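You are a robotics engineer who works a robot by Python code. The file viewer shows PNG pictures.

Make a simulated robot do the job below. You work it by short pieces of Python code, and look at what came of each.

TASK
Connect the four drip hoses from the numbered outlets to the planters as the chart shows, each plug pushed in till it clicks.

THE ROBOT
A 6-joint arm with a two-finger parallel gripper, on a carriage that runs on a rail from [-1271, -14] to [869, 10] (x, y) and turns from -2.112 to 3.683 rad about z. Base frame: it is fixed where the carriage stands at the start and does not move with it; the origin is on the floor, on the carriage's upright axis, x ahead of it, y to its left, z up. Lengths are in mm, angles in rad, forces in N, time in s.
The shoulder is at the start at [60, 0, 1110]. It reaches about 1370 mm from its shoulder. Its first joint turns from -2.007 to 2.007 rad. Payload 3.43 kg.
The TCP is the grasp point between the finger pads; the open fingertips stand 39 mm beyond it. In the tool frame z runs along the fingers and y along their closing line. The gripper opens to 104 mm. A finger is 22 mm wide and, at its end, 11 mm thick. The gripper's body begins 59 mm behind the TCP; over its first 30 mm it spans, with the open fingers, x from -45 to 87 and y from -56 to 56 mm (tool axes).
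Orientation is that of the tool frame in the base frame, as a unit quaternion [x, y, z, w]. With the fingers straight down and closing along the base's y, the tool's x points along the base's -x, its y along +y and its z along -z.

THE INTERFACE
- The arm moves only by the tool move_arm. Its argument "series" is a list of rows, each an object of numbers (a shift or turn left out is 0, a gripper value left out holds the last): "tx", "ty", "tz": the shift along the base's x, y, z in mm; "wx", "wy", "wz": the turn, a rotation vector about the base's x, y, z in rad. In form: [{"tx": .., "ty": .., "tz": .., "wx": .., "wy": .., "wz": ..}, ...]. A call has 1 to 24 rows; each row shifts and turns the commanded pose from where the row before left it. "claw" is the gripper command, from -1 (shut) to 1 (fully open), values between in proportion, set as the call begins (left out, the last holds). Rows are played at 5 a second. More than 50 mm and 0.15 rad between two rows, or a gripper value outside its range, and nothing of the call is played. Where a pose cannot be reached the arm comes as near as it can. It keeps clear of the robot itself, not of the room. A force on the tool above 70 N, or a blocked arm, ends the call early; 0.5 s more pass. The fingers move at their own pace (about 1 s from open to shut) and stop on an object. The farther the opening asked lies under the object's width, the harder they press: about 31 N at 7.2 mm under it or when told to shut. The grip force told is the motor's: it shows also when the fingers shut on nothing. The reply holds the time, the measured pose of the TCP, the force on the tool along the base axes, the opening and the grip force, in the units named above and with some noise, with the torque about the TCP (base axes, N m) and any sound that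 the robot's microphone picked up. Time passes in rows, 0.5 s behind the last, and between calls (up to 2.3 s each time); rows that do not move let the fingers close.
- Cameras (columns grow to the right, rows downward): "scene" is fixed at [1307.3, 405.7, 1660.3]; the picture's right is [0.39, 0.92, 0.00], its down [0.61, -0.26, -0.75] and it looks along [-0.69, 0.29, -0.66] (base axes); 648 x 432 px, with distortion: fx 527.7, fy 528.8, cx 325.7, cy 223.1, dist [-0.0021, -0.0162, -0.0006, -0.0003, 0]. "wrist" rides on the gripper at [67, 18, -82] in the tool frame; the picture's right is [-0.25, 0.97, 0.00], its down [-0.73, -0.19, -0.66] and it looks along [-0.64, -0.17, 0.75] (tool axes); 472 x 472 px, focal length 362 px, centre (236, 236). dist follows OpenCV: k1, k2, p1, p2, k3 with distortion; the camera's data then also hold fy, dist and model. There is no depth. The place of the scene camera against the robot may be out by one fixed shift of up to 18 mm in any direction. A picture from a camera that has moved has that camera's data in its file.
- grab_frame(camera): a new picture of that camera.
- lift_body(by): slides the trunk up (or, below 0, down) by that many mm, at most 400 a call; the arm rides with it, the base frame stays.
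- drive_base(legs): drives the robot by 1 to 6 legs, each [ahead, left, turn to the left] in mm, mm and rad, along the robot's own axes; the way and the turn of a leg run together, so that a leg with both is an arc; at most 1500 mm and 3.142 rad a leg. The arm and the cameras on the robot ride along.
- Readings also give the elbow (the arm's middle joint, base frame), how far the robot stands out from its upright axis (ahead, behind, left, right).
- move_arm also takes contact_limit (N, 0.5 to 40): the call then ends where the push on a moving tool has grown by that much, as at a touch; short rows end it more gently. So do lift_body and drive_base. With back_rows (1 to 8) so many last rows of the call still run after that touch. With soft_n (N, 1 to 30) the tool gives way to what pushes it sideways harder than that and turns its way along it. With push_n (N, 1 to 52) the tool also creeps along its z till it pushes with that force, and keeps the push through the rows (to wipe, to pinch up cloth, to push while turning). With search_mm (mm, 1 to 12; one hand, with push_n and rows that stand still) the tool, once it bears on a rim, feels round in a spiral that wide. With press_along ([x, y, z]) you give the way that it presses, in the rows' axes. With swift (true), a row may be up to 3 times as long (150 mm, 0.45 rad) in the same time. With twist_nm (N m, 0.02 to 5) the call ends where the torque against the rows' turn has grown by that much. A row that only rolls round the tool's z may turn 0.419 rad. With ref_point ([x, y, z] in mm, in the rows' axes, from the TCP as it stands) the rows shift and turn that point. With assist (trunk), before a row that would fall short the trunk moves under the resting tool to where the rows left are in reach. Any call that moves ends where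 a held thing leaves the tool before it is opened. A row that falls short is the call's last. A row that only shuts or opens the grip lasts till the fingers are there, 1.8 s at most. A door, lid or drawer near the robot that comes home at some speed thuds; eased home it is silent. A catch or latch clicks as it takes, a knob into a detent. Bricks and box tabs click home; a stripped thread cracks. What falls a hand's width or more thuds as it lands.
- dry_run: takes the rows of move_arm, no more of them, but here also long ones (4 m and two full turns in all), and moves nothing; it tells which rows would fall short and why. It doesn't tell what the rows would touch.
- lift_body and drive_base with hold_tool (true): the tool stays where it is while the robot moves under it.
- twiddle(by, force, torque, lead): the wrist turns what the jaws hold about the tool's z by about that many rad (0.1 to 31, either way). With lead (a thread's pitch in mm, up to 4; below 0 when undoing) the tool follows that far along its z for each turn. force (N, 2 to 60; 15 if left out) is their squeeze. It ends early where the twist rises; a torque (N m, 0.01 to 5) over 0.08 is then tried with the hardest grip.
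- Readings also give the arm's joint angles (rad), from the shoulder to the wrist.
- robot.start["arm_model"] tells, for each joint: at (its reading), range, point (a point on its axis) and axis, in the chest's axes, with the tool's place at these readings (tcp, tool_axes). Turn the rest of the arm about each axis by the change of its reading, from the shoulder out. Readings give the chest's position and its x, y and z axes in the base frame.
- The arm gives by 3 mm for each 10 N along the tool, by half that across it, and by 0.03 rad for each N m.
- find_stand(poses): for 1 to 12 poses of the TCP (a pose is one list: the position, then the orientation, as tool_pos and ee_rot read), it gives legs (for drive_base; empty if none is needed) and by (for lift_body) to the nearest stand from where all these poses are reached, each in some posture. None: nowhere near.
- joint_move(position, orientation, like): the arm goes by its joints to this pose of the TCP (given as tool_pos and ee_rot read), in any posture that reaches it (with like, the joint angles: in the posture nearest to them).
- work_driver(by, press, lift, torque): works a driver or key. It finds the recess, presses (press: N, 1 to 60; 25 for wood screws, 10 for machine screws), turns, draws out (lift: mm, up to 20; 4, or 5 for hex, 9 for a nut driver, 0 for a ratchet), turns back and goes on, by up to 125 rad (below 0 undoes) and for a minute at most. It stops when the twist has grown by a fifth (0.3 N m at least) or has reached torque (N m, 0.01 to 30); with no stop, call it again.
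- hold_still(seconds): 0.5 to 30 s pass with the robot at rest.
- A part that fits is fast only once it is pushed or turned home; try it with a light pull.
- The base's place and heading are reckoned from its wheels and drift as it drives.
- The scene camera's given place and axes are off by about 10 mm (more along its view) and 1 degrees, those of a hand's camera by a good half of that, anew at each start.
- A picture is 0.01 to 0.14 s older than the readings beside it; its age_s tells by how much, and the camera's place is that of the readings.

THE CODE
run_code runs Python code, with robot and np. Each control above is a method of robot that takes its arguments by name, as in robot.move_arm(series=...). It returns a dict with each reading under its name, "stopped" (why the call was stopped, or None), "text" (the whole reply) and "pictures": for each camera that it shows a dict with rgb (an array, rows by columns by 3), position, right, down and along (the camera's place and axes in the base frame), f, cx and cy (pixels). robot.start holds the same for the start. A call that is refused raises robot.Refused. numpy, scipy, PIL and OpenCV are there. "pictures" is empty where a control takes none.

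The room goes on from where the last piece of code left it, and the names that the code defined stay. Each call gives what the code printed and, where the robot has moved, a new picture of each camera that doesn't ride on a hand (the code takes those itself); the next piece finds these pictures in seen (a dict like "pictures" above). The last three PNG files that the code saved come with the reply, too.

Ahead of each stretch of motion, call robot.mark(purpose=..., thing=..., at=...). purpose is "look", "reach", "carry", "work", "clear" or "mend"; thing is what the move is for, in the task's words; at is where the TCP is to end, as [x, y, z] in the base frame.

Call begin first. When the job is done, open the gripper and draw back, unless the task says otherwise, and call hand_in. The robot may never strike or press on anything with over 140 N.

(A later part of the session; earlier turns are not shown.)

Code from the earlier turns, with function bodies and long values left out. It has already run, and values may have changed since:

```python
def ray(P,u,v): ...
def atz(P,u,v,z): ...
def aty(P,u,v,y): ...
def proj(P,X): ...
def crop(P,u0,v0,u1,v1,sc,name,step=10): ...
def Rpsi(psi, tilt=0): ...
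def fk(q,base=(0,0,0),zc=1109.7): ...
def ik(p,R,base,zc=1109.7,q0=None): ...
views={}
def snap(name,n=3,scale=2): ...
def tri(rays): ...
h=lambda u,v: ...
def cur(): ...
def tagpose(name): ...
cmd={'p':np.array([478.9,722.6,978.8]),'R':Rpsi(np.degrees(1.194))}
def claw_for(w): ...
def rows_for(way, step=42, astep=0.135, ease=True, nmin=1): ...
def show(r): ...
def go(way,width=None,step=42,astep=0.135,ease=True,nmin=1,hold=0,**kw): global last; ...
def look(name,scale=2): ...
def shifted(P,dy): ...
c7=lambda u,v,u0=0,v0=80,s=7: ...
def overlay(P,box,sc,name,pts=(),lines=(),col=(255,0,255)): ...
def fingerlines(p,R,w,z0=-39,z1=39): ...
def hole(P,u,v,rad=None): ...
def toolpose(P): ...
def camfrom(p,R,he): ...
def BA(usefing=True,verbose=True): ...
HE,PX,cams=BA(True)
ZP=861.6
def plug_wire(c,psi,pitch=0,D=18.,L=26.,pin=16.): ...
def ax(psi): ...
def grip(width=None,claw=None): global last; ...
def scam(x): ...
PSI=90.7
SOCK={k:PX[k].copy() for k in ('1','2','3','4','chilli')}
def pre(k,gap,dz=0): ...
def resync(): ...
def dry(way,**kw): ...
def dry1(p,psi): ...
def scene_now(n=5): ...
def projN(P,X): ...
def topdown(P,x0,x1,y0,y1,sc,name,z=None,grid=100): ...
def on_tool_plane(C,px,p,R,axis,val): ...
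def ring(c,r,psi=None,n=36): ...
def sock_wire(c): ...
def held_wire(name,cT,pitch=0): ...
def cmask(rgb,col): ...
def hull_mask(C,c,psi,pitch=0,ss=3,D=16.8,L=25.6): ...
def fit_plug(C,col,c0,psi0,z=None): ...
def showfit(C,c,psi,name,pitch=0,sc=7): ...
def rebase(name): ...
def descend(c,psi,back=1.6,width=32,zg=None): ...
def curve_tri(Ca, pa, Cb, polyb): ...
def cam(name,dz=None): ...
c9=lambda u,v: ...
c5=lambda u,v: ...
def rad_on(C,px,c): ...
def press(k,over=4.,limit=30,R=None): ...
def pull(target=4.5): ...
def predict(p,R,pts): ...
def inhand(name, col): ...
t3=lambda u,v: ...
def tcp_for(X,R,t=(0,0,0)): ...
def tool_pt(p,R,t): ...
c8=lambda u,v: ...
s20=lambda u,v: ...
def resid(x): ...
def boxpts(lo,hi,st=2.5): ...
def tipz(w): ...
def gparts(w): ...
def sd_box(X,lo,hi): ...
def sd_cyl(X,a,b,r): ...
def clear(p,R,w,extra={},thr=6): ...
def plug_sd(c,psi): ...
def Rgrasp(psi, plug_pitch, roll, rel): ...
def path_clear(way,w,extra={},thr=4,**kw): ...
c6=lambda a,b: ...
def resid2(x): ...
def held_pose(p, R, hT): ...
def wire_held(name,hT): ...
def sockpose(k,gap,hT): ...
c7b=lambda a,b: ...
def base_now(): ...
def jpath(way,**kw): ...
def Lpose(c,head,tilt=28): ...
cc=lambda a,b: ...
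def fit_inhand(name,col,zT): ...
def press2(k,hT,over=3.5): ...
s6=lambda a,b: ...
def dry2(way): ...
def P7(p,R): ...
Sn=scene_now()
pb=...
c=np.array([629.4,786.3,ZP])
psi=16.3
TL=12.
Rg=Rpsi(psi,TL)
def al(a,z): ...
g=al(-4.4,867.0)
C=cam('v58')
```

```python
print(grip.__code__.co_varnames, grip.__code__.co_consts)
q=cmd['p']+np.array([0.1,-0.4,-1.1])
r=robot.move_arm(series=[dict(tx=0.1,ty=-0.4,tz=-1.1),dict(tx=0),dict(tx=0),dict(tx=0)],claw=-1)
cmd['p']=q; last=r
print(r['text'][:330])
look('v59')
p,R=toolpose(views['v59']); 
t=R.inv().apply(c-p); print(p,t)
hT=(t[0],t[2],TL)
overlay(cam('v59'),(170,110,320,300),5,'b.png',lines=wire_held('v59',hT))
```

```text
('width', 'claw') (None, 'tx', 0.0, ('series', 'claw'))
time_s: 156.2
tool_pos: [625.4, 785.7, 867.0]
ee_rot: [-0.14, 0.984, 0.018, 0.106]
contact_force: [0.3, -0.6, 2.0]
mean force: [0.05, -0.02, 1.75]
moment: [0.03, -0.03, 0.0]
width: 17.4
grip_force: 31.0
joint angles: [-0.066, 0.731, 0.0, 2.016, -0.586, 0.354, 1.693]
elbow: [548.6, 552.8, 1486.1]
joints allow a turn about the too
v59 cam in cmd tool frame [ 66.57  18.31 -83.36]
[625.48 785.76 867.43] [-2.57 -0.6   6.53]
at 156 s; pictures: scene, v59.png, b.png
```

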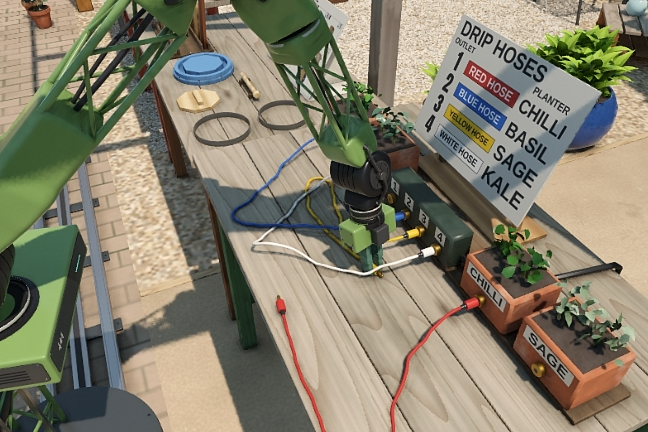

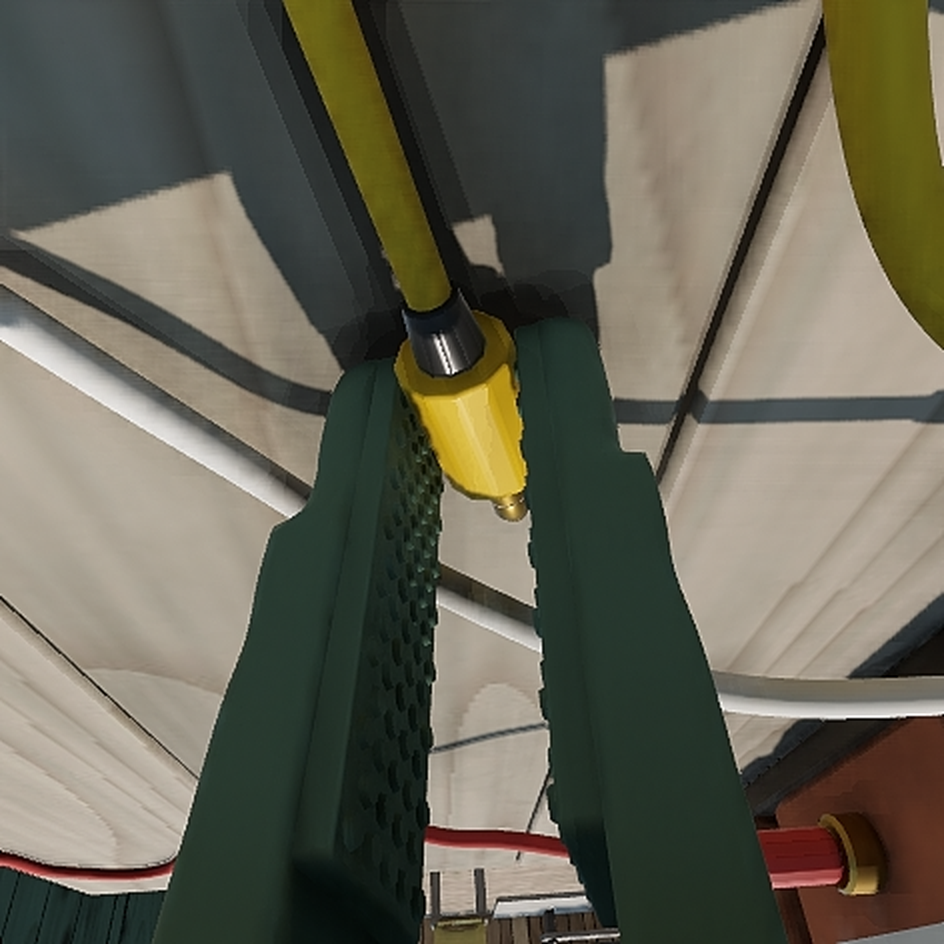

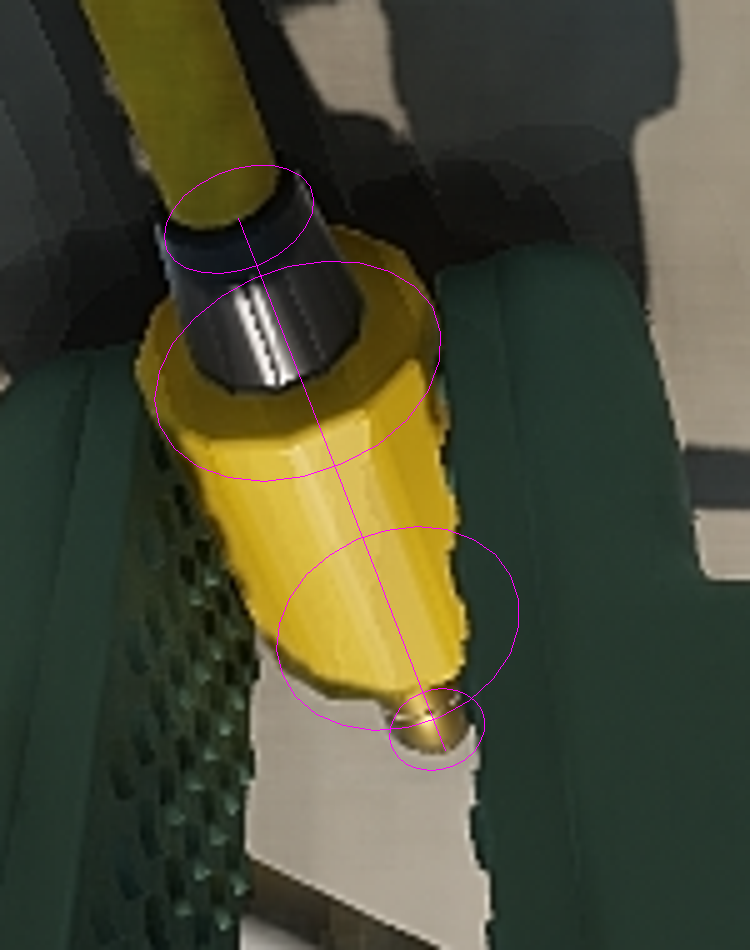

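```python
W=wire_held('v59',hT); W2=plug_wire(c,psi,D=17)
print([np.array(w).mean(0).round(1) for w in W]); print([np.array(w).mean(0).round(1) for w in W2])
import dis
dis.dis(wire_held); dis.dis(sockpose)
```

```text
2.2, 777. , 865. ]), array([622.4, 776.5, 862.9]), array([622.4, 776.5, 860.8]), array([622.2, 777. , 858.7]), array([622. , 778.1, 856.8]), array([621.5, 779.5, 855.3]), array([621. , 781.3, 854.2]), array([620.5, 783.3, 853.7]), array([619.9, 785.4, 853.7]), array([619.3, 787.4, 854.2]), array([618.8, 789.1, 855.3]), array([618.3, 790.6, 856.8]), array([618. , 791.6, 858.7]), array([617.8, 792.2, 860.8]), array([641.8, 799.1, 863.1]), array([642. , 798.6, 865.2]), array([642.3, 797.5, 867. ]), array([642.7, 796.1, 868.6]), array([643.2, 794.3, 869.6]), array([643.8, 792.3, 870.2]), array([644.3, 790.2, 870.2]), array([644.9, 788.2, 869.6]), array([645.5, 786.5, 868.6]), array([645.9, 785. , 867. ]), array([646.2, 784. , 865.2]), array([646.4, 783.4, 863.1]), array([646.4, 783.4, 861. ]), array([646.2, 784. , 858.9]), array([646., 785., 857.]), array([645.6, 786.5, 855.5]), array([645. , 788.3, 854.4]), array([644.5, 790.3, 853.9]), array([643.9, 792.3, 853.9]), array([643.3, 794.3, 854.4]), array([642.8, 796.1, 855.5]), array([642.3, 797.6, 857. ]), array([642. , 798.6, 858.9]), array([641.8, 799.1, 861. ]), array([655.6, 798.2, 862.6]), array([655.7, 798. , 863.5]), array([655.8, 797.5, 864.2]), array([656. , 796.9, 864.9]), array([656.2, 796.2, 865.3]), array([656.4, 795.3, 865.6]), array([656.7, 794.5, 865.6]), array([656.9, 793.6, 865.3]), array([657.2, 792.9, 864.9]), array([657.3, 792.2, 864.2]), array([657.5, 791.8, 863.5]), array([657.6, 791.6, 862.6]), array([657.6, 791.6, 861.7]), array([657.5, 791.8, 860.8]), array([657.4, 792.3, 860. ]), array([657.2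, 792.9, 859.4]), array([657. , 793.6, 858.9]), array([656.7, 794.5, 858.7]), array([656.5, 795.3, 858.7]), array([656.3, 796.2, 858.9]), array([656. , 796.9, 859.4]), array([655.8, 797.5, 860. ]), array([655.7, 798. , 860.8]), array([655.6, 798.2, 861.7]), array([608.4, 785. , 862.3]), array([608.5, 784.8, 863.3]), array([608.6, 784.3, 864.2]), array([608.8, 783.6, 864.9]), array([609.1, 782.7, 865.4]), array([609.4, 781.7, 865.7]), array([609.6, 780.8, 865.7]), array([609.9, 779.8, 865.4]), array([610.2, 778.9, 864.9]), array([610.4, 778.2, 864.2]), array([610.5, 777.7, 863.3]), array([610.6, 777.5, 862.3]), array([610.6, 777.5, 861.2]), array([610.6, 777.7, 860.2]), array([610.4, 778.2, 859.3]), array([610.2, 778.9, 858.6]), array([610. , 779.8, 858.1]), array([609.7, 780.8, 857.8]), array([609.4, 781.8, 857.8]), array([609.1, 782.7, 858.1]), array([608.9, 783.6, 858.6]), array([608.7, 784.3, 859.3]), array([608.5, 784.8, 860.2]), array([608.4, 785. , 861.2]), array([634.5, 788.5, 862. ])]
[array([614.6, 790.7, 862.7]), array([614.7, 790.1, 864.8]), array([615. , 789.1, 866.7]), array([615.5, 787.6, 868.3]), array([616. , 785.7, 869.4]), array([616.6, 783.7, 870. ]), array([617.2, 781.6, 870. ]), array([617.8, 779.6, 869.4]), array([618.4, 777.7, 868.3]), array([618.8, 776.2, 866.7]), array([619.1, 775.2, 864.8]), array([619.3, 774.6, 862.7]), array([619.3, 774.6, 860.5]), array([619.1, 775.2, 858.4]), array([618.8, 776.2, 856.5]), array([618.4, 777.7, 854.9]), array([617.8, 779.6, 853.8]), array([617.2, 781.6, 853.2]), array([616.6, 783.7, 853.2]), array([616. , 785.7, 853.8]), array([615.5, 787.6, 854.9]), array([615. , 789.1, 856.5]), array([614.7, 790.1, 858.4]), array([614.6, 790.7, 860.5]), array([639.5, 798. , 862.7]), array([639.7, 797.4, 864.8]), array([640.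 , 796.4, 866.7]), array([640.4, 794.9, 868.3]), array([641. , 793. , 869.4]), array([641.6, 791. , 870. ]), array([642.2, 788.9, 870. ]), array([642.8, 786.9, 869.4]), array([643.3, 785. , 868.3]), array([643.8, 783.5, 866.7]), array([644.1, 782.5, 864.8]), array([644.2, 781.9, 862.7]), array([644.2, 781.9, 860.5]), array([644.1, 782.5, 858.4]), array([643.8, 783.5, 856.5]), array([643.3, 785. , 854.9]), array([642.8, 786.9, 853.8]), array([642.2, 788.9, 853.2]), array([641.6, 791. , 853.2]), array([641. , 793. , 853.8]), array([640.4, 794.9, 854.9]), array([640. , 796.4, 856.5]), array([639.7, 797.4, 858.4]), array([639.5, 798. , 860.5]), array([653.4, 796.9, 862.1]), array([653.5, 796.7, 862.9]), array([653.6, 796.2, 863.7]), array([653.8, 795.6, 864.4]), array([654. , 794.9, 864.8]), array([654.2, 794. , 865. ]), array([654.5, 793.2, 865. ]), array([654.7, 792.3, 864.8]), array([654.9, 791.6, 864.4]), array([655.1, 791. , 863.7]), array([655.3, 790.5, 862.9]), array([655.3, 790.3, 862.1]), array([655.3, 790.3, 861.1]), array([655.3, 790.5, 860.3]), array([655.1, 791. , 859.5]), array([654.9, 791.6, 858.8]), array([654.7, 792.3, 858.4]), array([654.5, 793.2, 858.2]), array([654.2, 794. , 858.2]), array([654. , 794.9, 858.4]), array([653.8, 795.6, 858.8]), array([653.6, 796.2, 859.5]), array([653.5, 796.7, 860.3]), array([653.4, 796.9, 861.1]), array([605.3, 783.3, 862.1]), array([605.3, 783.1, 863.1]), array([605.5, 782.6, 864. ]), array([605.7, 781.9, 864.7]), array([605.9, 781. , 865.3]), array([606.2, 780.1, 865.5]), array([606.5, 779.1, 865.5]), array([606.8, 778.1, 865.3]), array([607. , 777.2, 864.7]), array([607.2, 776.5, 864. ]), array([607.4, 776. , 863.1]), array([607.5, 775.8, 862.1]), array([607.5, 775.8, 861.1]), array([607.4, 776. , 860.1]), array([607.2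, 776.5, 859.2]), array([607. , 777.2, 858.5]), array([606.8, 778.1, 857.9]), array([606.5, 779.1, 857.7]), array([606.2, 780.1, 857.7]), array([605.9, 781. , 857.9]), array([605.7, 781.9, 858.5]), array([605.5, 782.6, 859.2]), array([605.3, 783.1, 860.1]), array([605.3, 783.3, 861.1]), array([631.8, 787. , 861.6])]
  6           RESUME                   0

  7           LOAD_GLOBAL              1 (held_pose + NULL)
              BUILD_LIST               0
              LOAD_GLOBAL              3 (toolpose + NULL)
              LOAD_GLOBAL              4 (views)
              LOAD_FAST                0 (name)
              BINARY_SUBSCR
              CALL                     1
              LIST_EXTEND              1
              LOAD_FAST                1 (hT)
              LIST_APPEND              1
              CALL_INTRINSIC_1         6 (INTRINSIC_LIST_TO_TUPLE)
              CALL_FUNCTION_EX         0
              UNPACK_SEQUENCE          3
              STORE_FAST_STORE_FAST   35 (c, psi)
              STORE_FAST               4 (pt)
              LOAD_GLOBAL              7 (plug_wire + NULL)
              LOAD_FAST_LOAD_FAST     35 (c, psi)
              LOAD_FAST                4 (pt)
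              LOAD_CONST               1 (16.6)
              LOAD_CONST               2 (25)
              LOAD_CONST               3 (('D', 'L'))
              CALL_KW                  5
              RETURN_VALUE
  2           RESUME                   0

  3           LOAD_GLOBAL              1 (Rpsi + NULL)
              LOAD_GLOBAL              2 (PSI)
              LOAD_FAST                2 (hT)
              LOAD_CONST               1 (2)
              BINARY_SUBSCR
              CALL                     2
              STORE_FAST               3 (R)
              LOAD_GLOBAL              5 (tcp_for + NULL)
              LOAD_GLOBAL              6 (SOCK)
              LOAD_FAST                0 (k)
              BINARY_SUBSCR
              LOAD_FAST                1 (gap)
              LOAD_CONST               2 (29)
              BINARY_OP                0 (+)
              LOAD_GLOBAL              9 (ax + NULL)
              LOAD_GLOBAL              2 (PSI)
              CALL                     1
              BINARY_OP                5 (*)
              BINARY_OP               10 (-)
              LOAD_FAST_LOAD_FAST     50 (R, hT)
              LOAD_CONST               3 (0)
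              BINARY_SUBSCR
              LOAD_CONST               3 (0)
              LOAD_FAST                2 (hT)
              LOAD_CONST               4 (1)
              BINARY_SUBSCR
              BUILD_TUPLE              3
              CALL                     3
              LOAD_FAST                3 (R)
              BUILD_TUPLE              2
              RETURN_VALUE
at 156 s; pictures: none, as the robot has not moved
```

```python
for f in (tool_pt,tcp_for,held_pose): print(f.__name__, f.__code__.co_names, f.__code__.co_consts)
p,R=toolpose(views['v59'])
print(tool_pt(p,R,(0,0,0))-p, R.inv().apply(tool_pt(p,R,(0,0,0))-p), HE)
t=R.inv().apply(c+0.3*ax(psi)-tool_pt(p,R,(0,0,0))); print(t)
hT=(t[0],t[2],12.3)
print(held_pose(p,R,hT))
overlay(cam('v59'),(170,110,320,300),5,'b.png',lines=wire_held('v59',hT))
```

```text
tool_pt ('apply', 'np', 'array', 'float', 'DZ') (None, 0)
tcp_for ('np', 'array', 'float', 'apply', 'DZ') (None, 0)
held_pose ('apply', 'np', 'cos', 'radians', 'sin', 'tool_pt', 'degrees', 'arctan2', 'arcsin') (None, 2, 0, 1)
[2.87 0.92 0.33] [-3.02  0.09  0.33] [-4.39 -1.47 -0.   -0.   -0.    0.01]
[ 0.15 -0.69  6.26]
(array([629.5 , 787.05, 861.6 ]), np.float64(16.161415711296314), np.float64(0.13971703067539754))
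at 156 s; pictures: b.png
```

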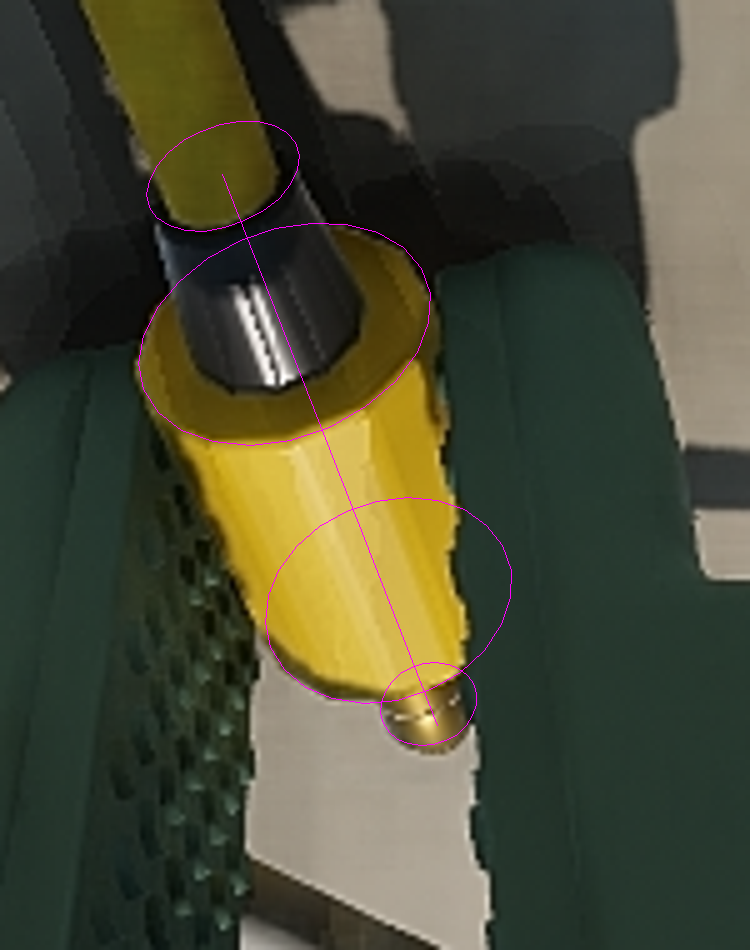

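```python
Sn=scene_now()
crop(seen['scene'],220,120,400,290,5,'c.png',step=20)
topdown(Sn,150,1100,520,960,1,'td.png')
```

```text
at 156 s; pictures: c.png, td.png
```

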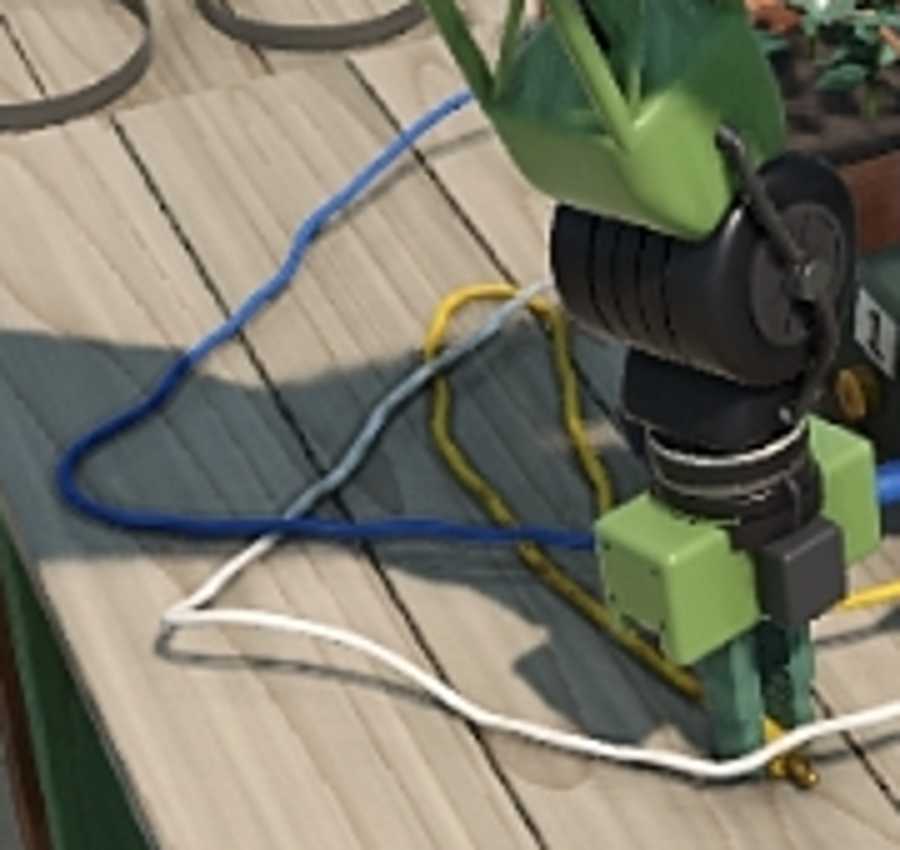

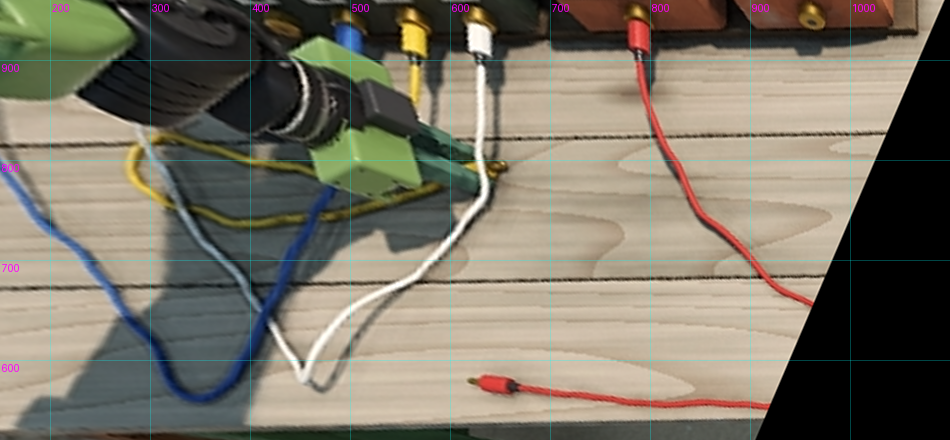

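```python
ps,Rs=sockpose('sage',13,hT); print(ps)
robot.mark(purpose='carry',thing='yellow hose plug to the sage planter',at=[float(v) for v in ps])
go([(al(-16,871),Rg),(al(-30,876),Rg),(al(-38,895),Rg),(al(-32,926),Rpsi(18,12.3))],step=18)
look('v60')
```

```text
[981.06 865.34 903.83]
t 157.9 pos [599.4 778.  925.8] err [ 0.71  0.68 -0.2 ] rot err(deg) [ 0.19  0.01 -0.38] F [1.0, 0.1, -1.2] M [-0.01, -0.05, 0.03] w 16.8 g 30.9 stop None ["joints allow a turn about the tool's z of: [1.396, -4.538]"]
v60 cam in cmd tool frame [ 66.    19.34 -81.84]
at 158 s; pictures: scene, v60.png
```

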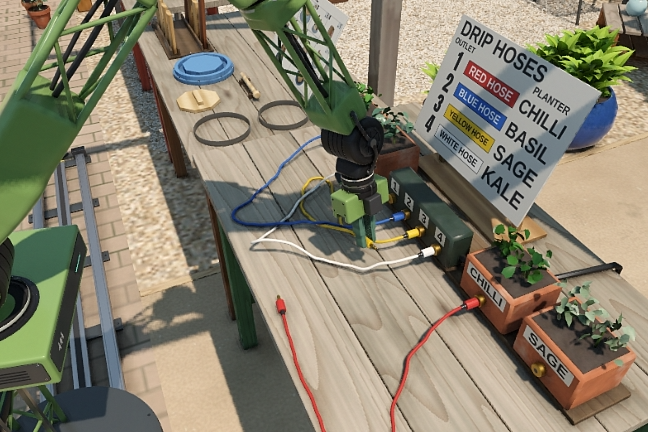

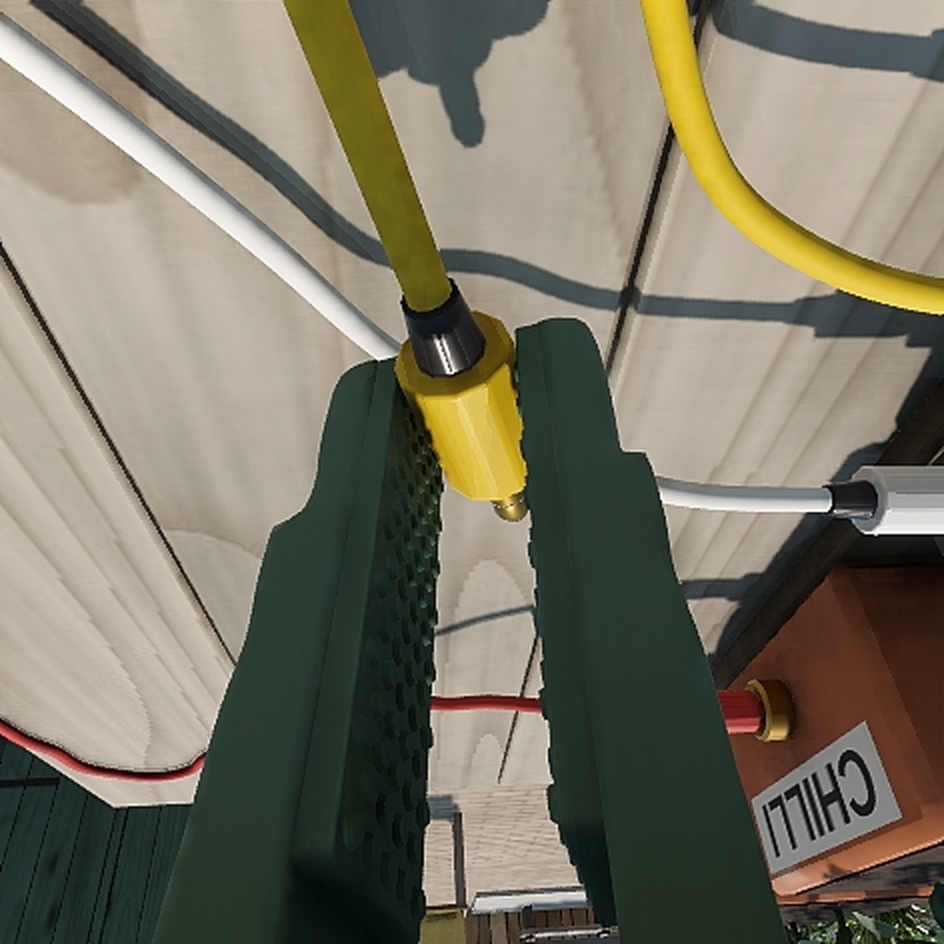

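```python
way=[(np.array([680,788,936.]),Rpsi(20,12.3)),(np.array([820,792,938.]),Rpsi(32,12.3)),(np.array([915,803,928.]),Rpsi(55,12.3)),(np.array([968,826,914.]),Rpsi(80,12.3)),(ps+np.array([0,-14,1.5]),Rs),(ps,Rs)]
print(dry2(way))
go(way,step=32,hold=1)
look('v61')
overlay(cam('v61'),(185,140,320,350),5,'b.png',lines=wire_held('v61',hT)+sock_wire(SOCK['sage']))
```

```text
every row is in reach
t 161.6 pos [981.7 864.5 904.4] err [ 0.64 -0.84  0.57] rot err(deg) [ 0.12  0.19 -0.19] F [-0.2, 0.8, 0.2] M [0.01, -0.02, -0.04] w 16.8 g 30.7 stop None ["joints allow a turn about the tool's z of: [3.665, -2.094]"]
v61 cam in cmd tool frame [ 67.86  17.79 -83.03]
at 162 s; pictures: scene, v61.png, b.png
```

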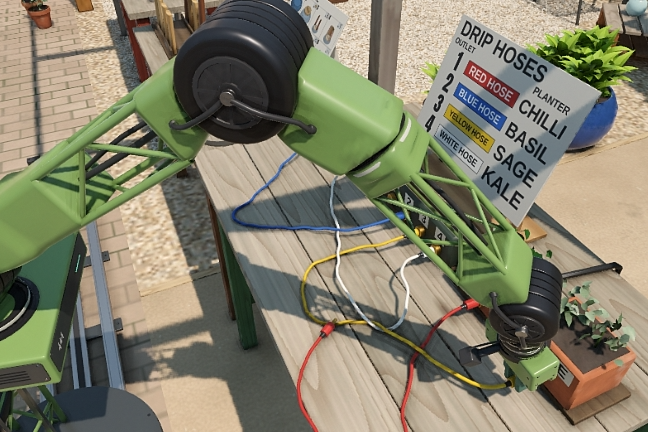

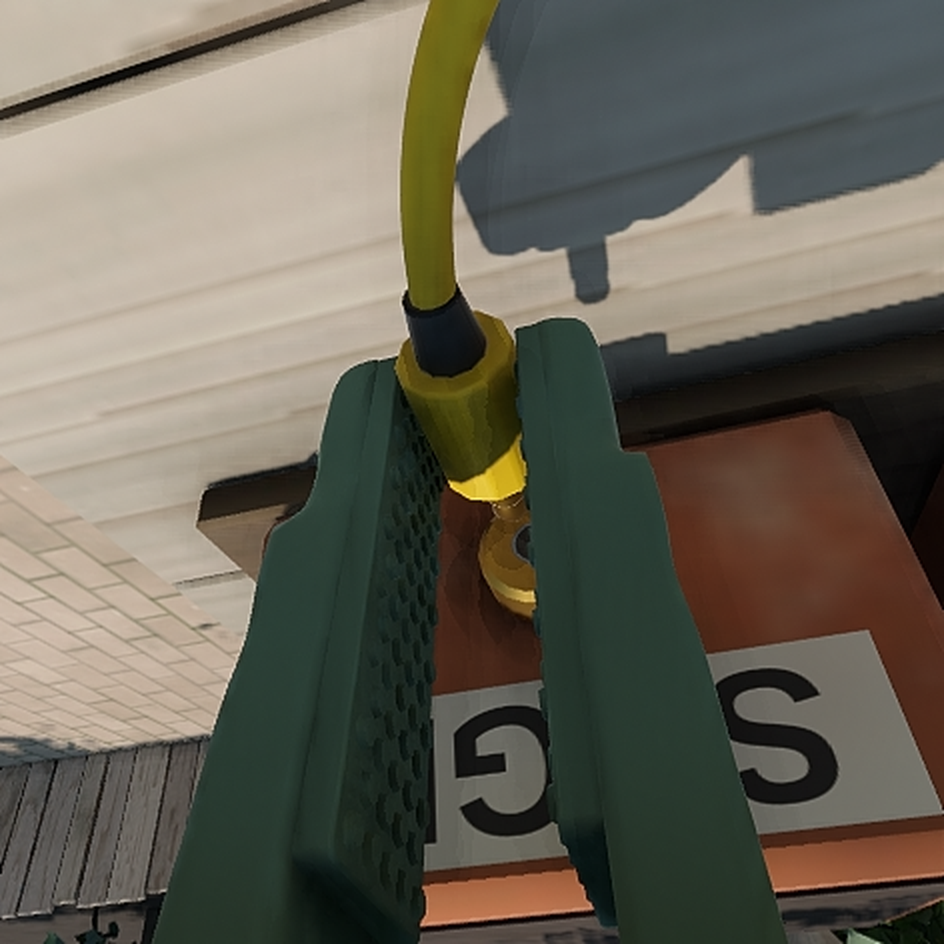

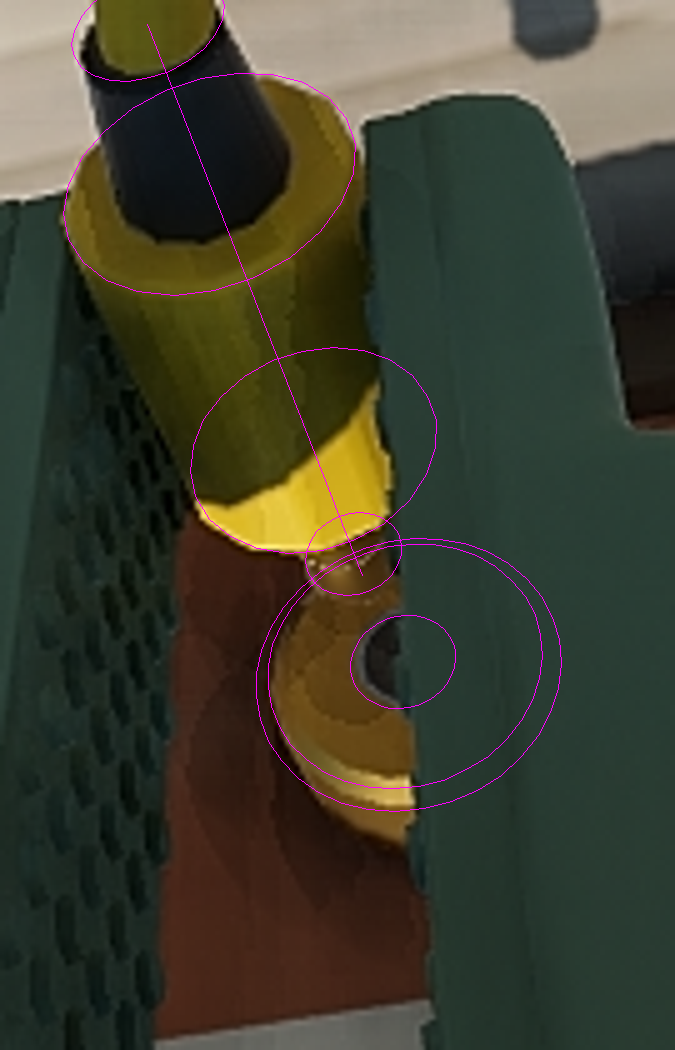

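```python
print(SOCK)
SOCK['sage']=np.array([979.3,911.4,897.9])
overlay(cam('v61'),(225,230,285,320),11,'b.png',lines=wire_held('v61',hT)+sock_wire(SOCK['sage']))
Sn=scene_now()
topdown(Sn,400,1100,520,960,1.4,'td.png') if False else None
crop(seen['scene'],280,220,480,432,4,'c.png',step=20)
print(held_pose(*toolpose(views['v61']),hT))
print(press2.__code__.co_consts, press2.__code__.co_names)
```

```text
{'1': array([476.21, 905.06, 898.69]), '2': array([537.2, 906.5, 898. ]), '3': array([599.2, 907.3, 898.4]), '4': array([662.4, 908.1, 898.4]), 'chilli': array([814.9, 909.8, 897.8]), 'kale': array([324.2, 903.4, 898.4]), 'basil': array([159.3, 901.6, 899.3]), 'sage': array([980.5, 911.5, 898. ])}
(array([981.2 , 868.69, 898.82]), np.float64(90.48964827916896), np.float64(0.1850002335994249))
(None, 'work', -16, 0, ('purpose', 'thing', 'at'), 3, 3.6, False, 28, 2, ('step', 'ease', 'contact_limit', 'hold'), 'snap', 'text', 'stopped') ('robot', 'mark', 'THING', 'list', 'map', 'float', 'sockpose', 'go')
at 163 s; pictures: b.png, c.png
```

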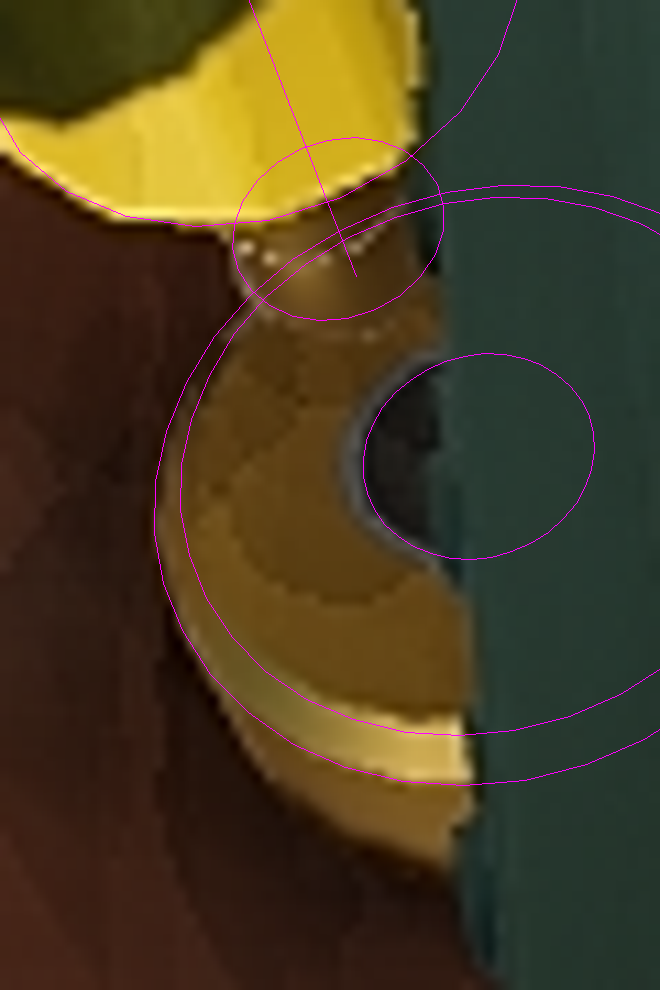

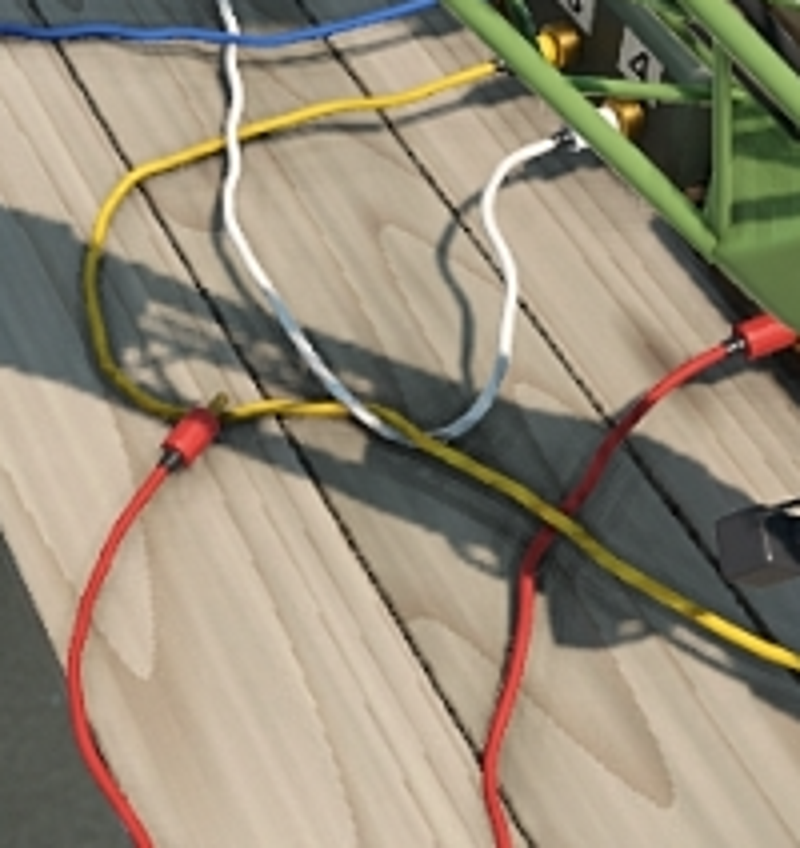

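```python
SOCK['sage']=np.array([979.4,911.4,897.6])
rebase('v61'); THING='yellow hose plug into the sage planter'
ok=press2('sage',hT); print(ok)
look('v62')
overlay(cam('v62'),(185,140,320,350),5,'b.png',lines=wire_held('v62',hT)+sock_wire(SOCK['sage']))
```

```text
rebase [ 0.23 -0.88  0.8 ]
t 165.6 pos [979.1 894.  903.8] err [-0.47 -3.74  0.37] rot err(deg) [-0.28  0.41 -0.  ] F [-5.2, -18.5, -1.0] M [-0.21, 0.07, 0.06] w 16.8 g 31.0 stop None ['mean force: [-4.97, -18.18, -0.67]', "joints allow a turn about the tool's z of: [3.665, -2.269]", 'heard: snap']
True
v62 cam in cmd tool frame [ 68.68  17.61 -84.13]
at 166 s; pictures: scene, v62.png, b.png
```

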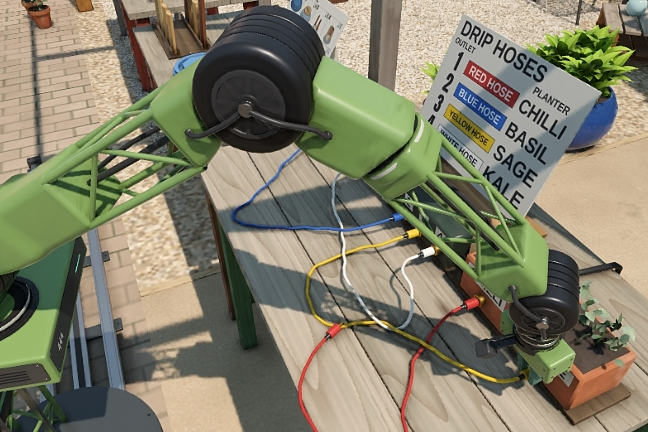

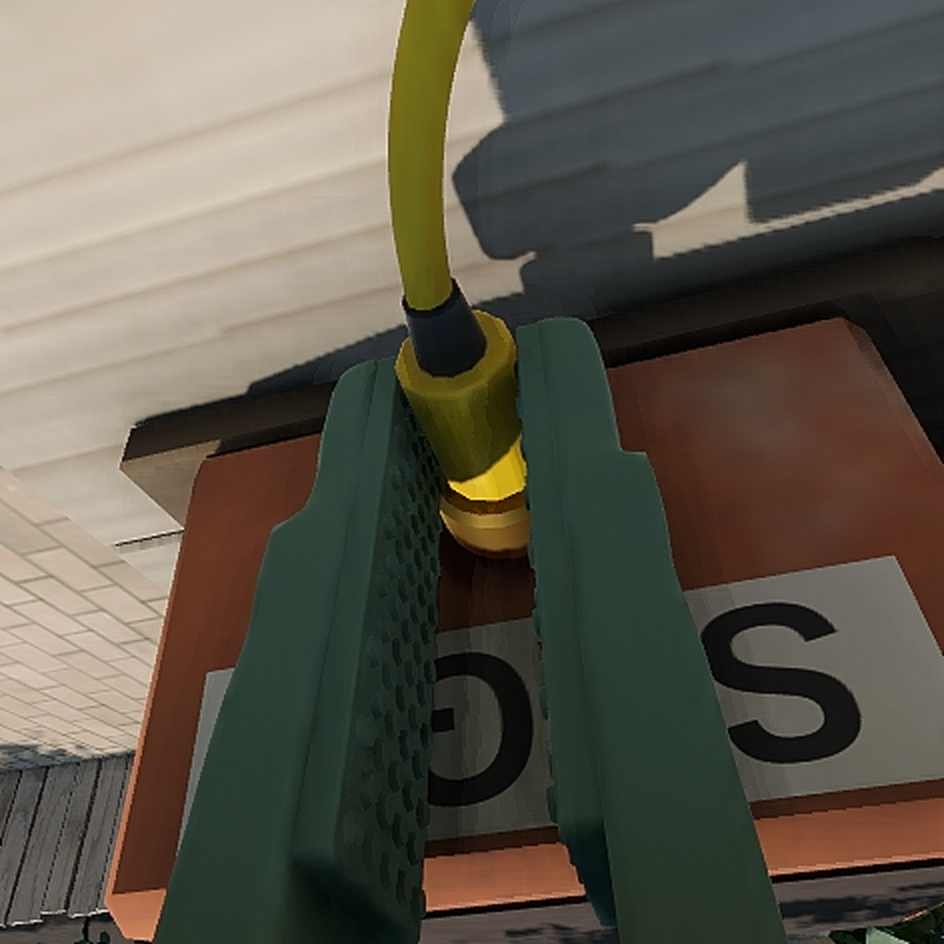

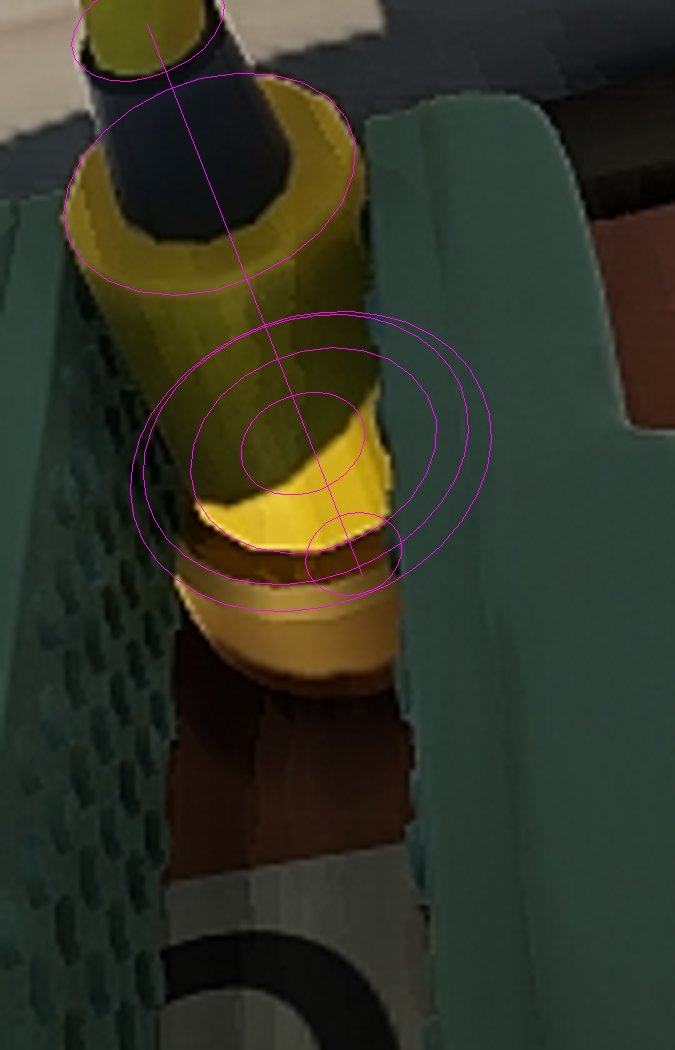

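```python
robot.mark(purpose='work',thing='yellow hose plug in the sage planter: light pull check',at=[float(v) for v in cmd['p']+np.array([0,-6,0])])
r=pull(4.5); print(r, cmd['p'])
look('v63')
overlay(cam('v63'),(185,140,320,350),5,'b.png',lines=wire_held('v63',hT)+sock_wire(SOCK['sage']))
```

```text
t 166.7 pos [978.9 893.7 903.5] err [-0.76  3.22  0.07] rot err(deg) [ 0.53  0.1  -0.12] F [-1.0, 7.3, -0.9] M [0.11, -0.02, -0.1] w 16.8 g 31.5 stop None ['mean force: [-0.08, 6.23, -0.92]', "joints allow a turn about the tool's z of: [3.665, -2.269]"]
7.3 [979.66 890.48 903.43]
v63 cam in cmd tool frame [ 63.35  18.83 -81.95]
at 167 s; pictures: scene, v63.png, b.png
```

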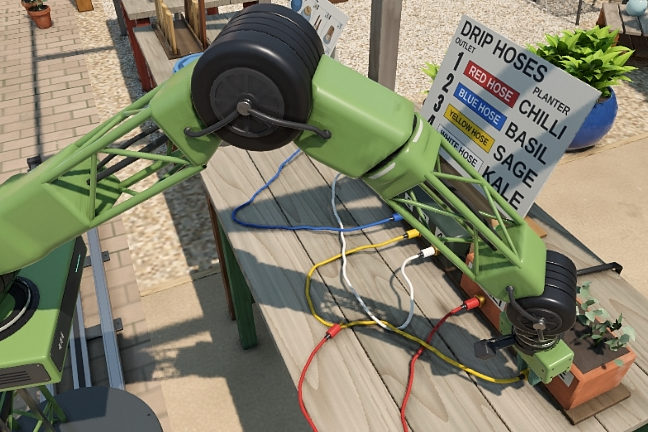

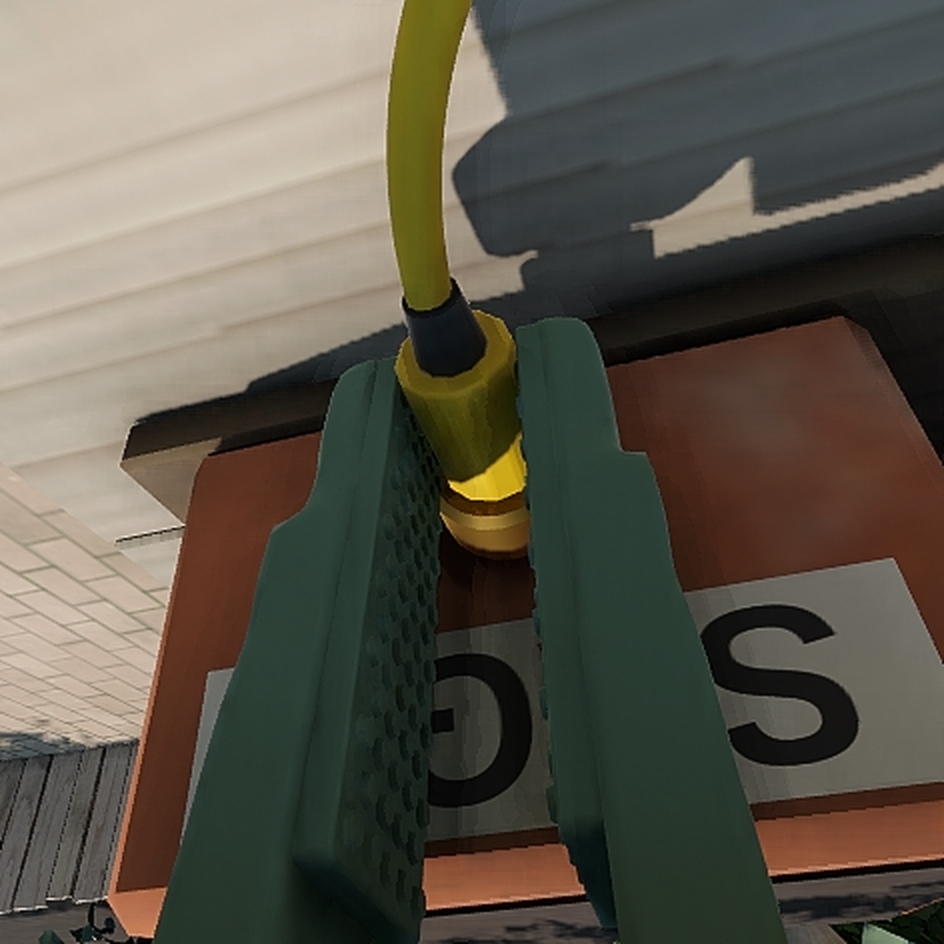

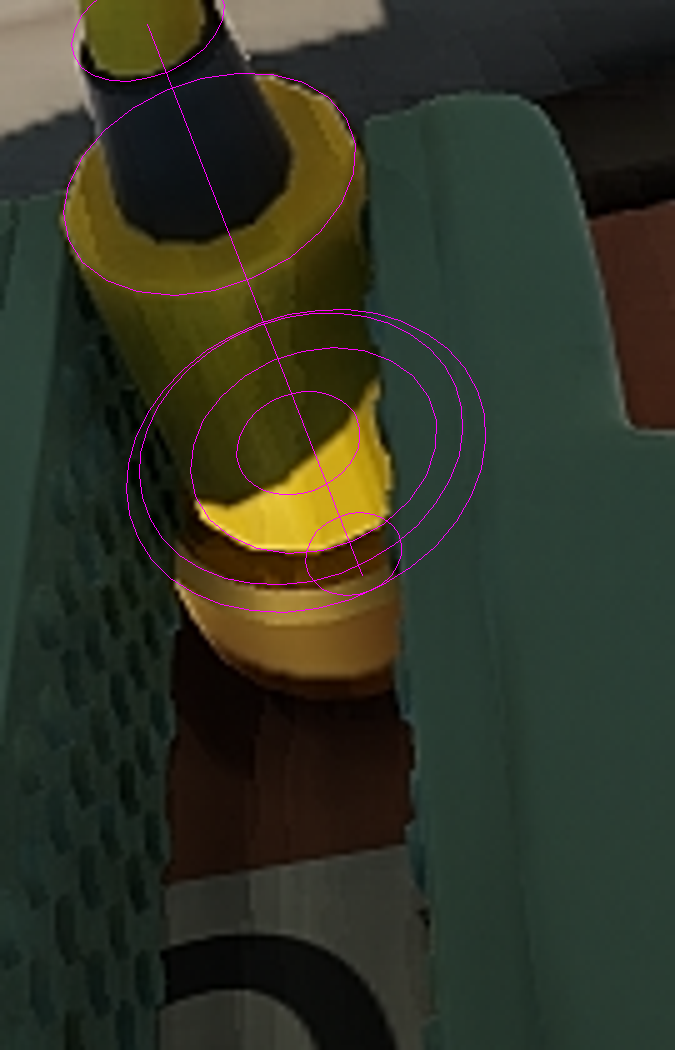

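```python
Sn=scene_now()
topdown(Sn,620,860,540,780,4,'td.png')
crop(seen['scene'],300,305,370,365,13,'c.png',step=10)
```

```text
at 167 s; pictures: td.png, c.png
```

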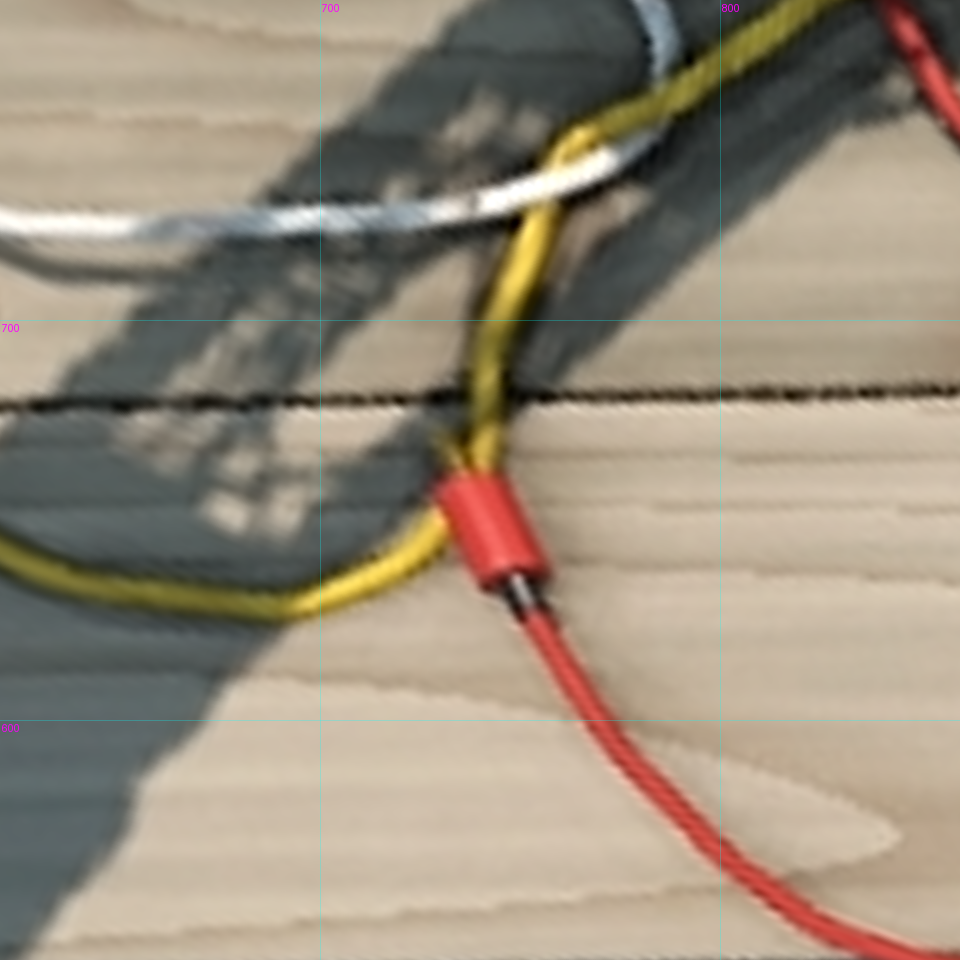

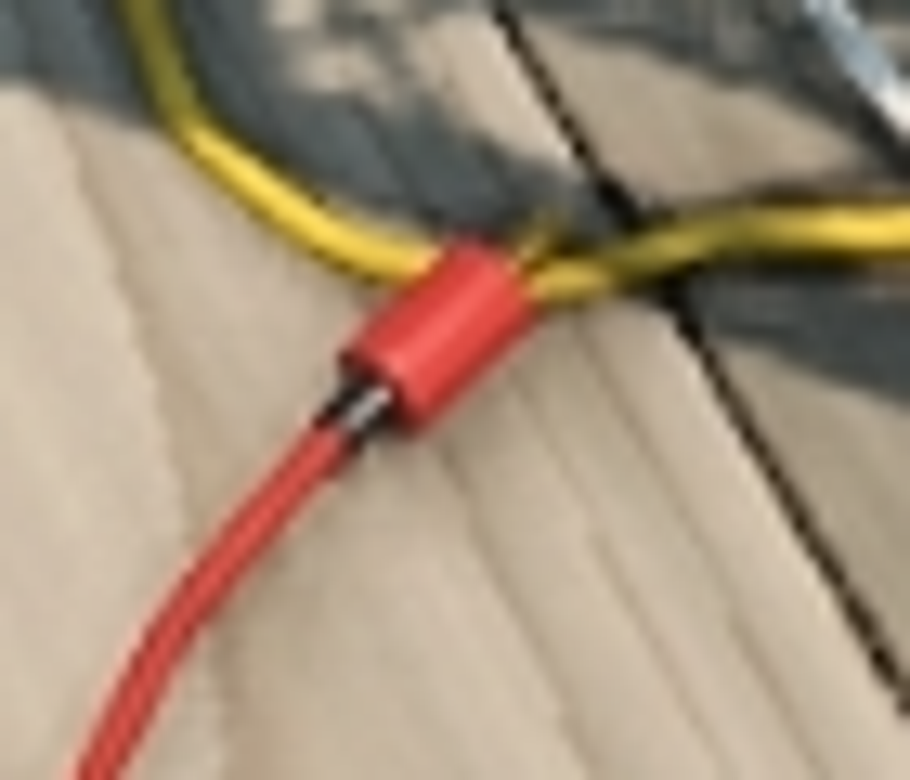

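```python
p=cmd['p'].copy(); R=cmd['R']
up=p+R.apply([0,0,-33.])
c=np.array([745.,647.,ZP]); psi=115.
hov=c-12*ax(psi); hov[2]=915
way=[(up,R),(np.array([915,815,950.]),Rpsi(97,8)),(np.array([790,680,940.]),Rpsi(111,2)),(hov,Rpsi(psi,0))]
print(dry2(way))
robot.mark(purpose='clear',thing='yellow hose plug in the sage planter',at=[float(v) for v in up])
grip(width=30)
go([(up,R)])
look('v64')
overlay(cam('v64'),(185,140,320,290),6,'b.png',lines=sock_wire(SOCK['sage'])+plug_wire(SOCK['sage']-13*ax(PSI),PSI,D=16.6))
```

```text
every row is in reach
t 168.2 pos [978.8 893.8 903.5] err [-0.86  3.32  0.07] rot err(deg) [ 0.52  0.11 -0.2 ] F [-1.2, 0.1, -0.2] M [-0.02, 0.0, 0.0] w 29.7 g 0.2 stop None ['mean force: [-0.34, -0.27, -0.29]', "joints allow a turn about the tool's z of: [3.665, -2.269]"]
t 168.8 pos [980.  885.9 935.1] err [ 0.26  2.45 -0.57] rot err(deg) [ 0.04  0.45 -0.33] F [-0.3, 0.2, -0.5] M [0.02, 0.0, -0.06] w 29.7 g 0.0 stop None ["joints allow a turn about the tool's z of: [3.665, -2.269]"]
v64 cam in cmd tool frame [ 64.86  17.53 -81.52]
at 169 s; pictures: scene, v64.png, b.png
```

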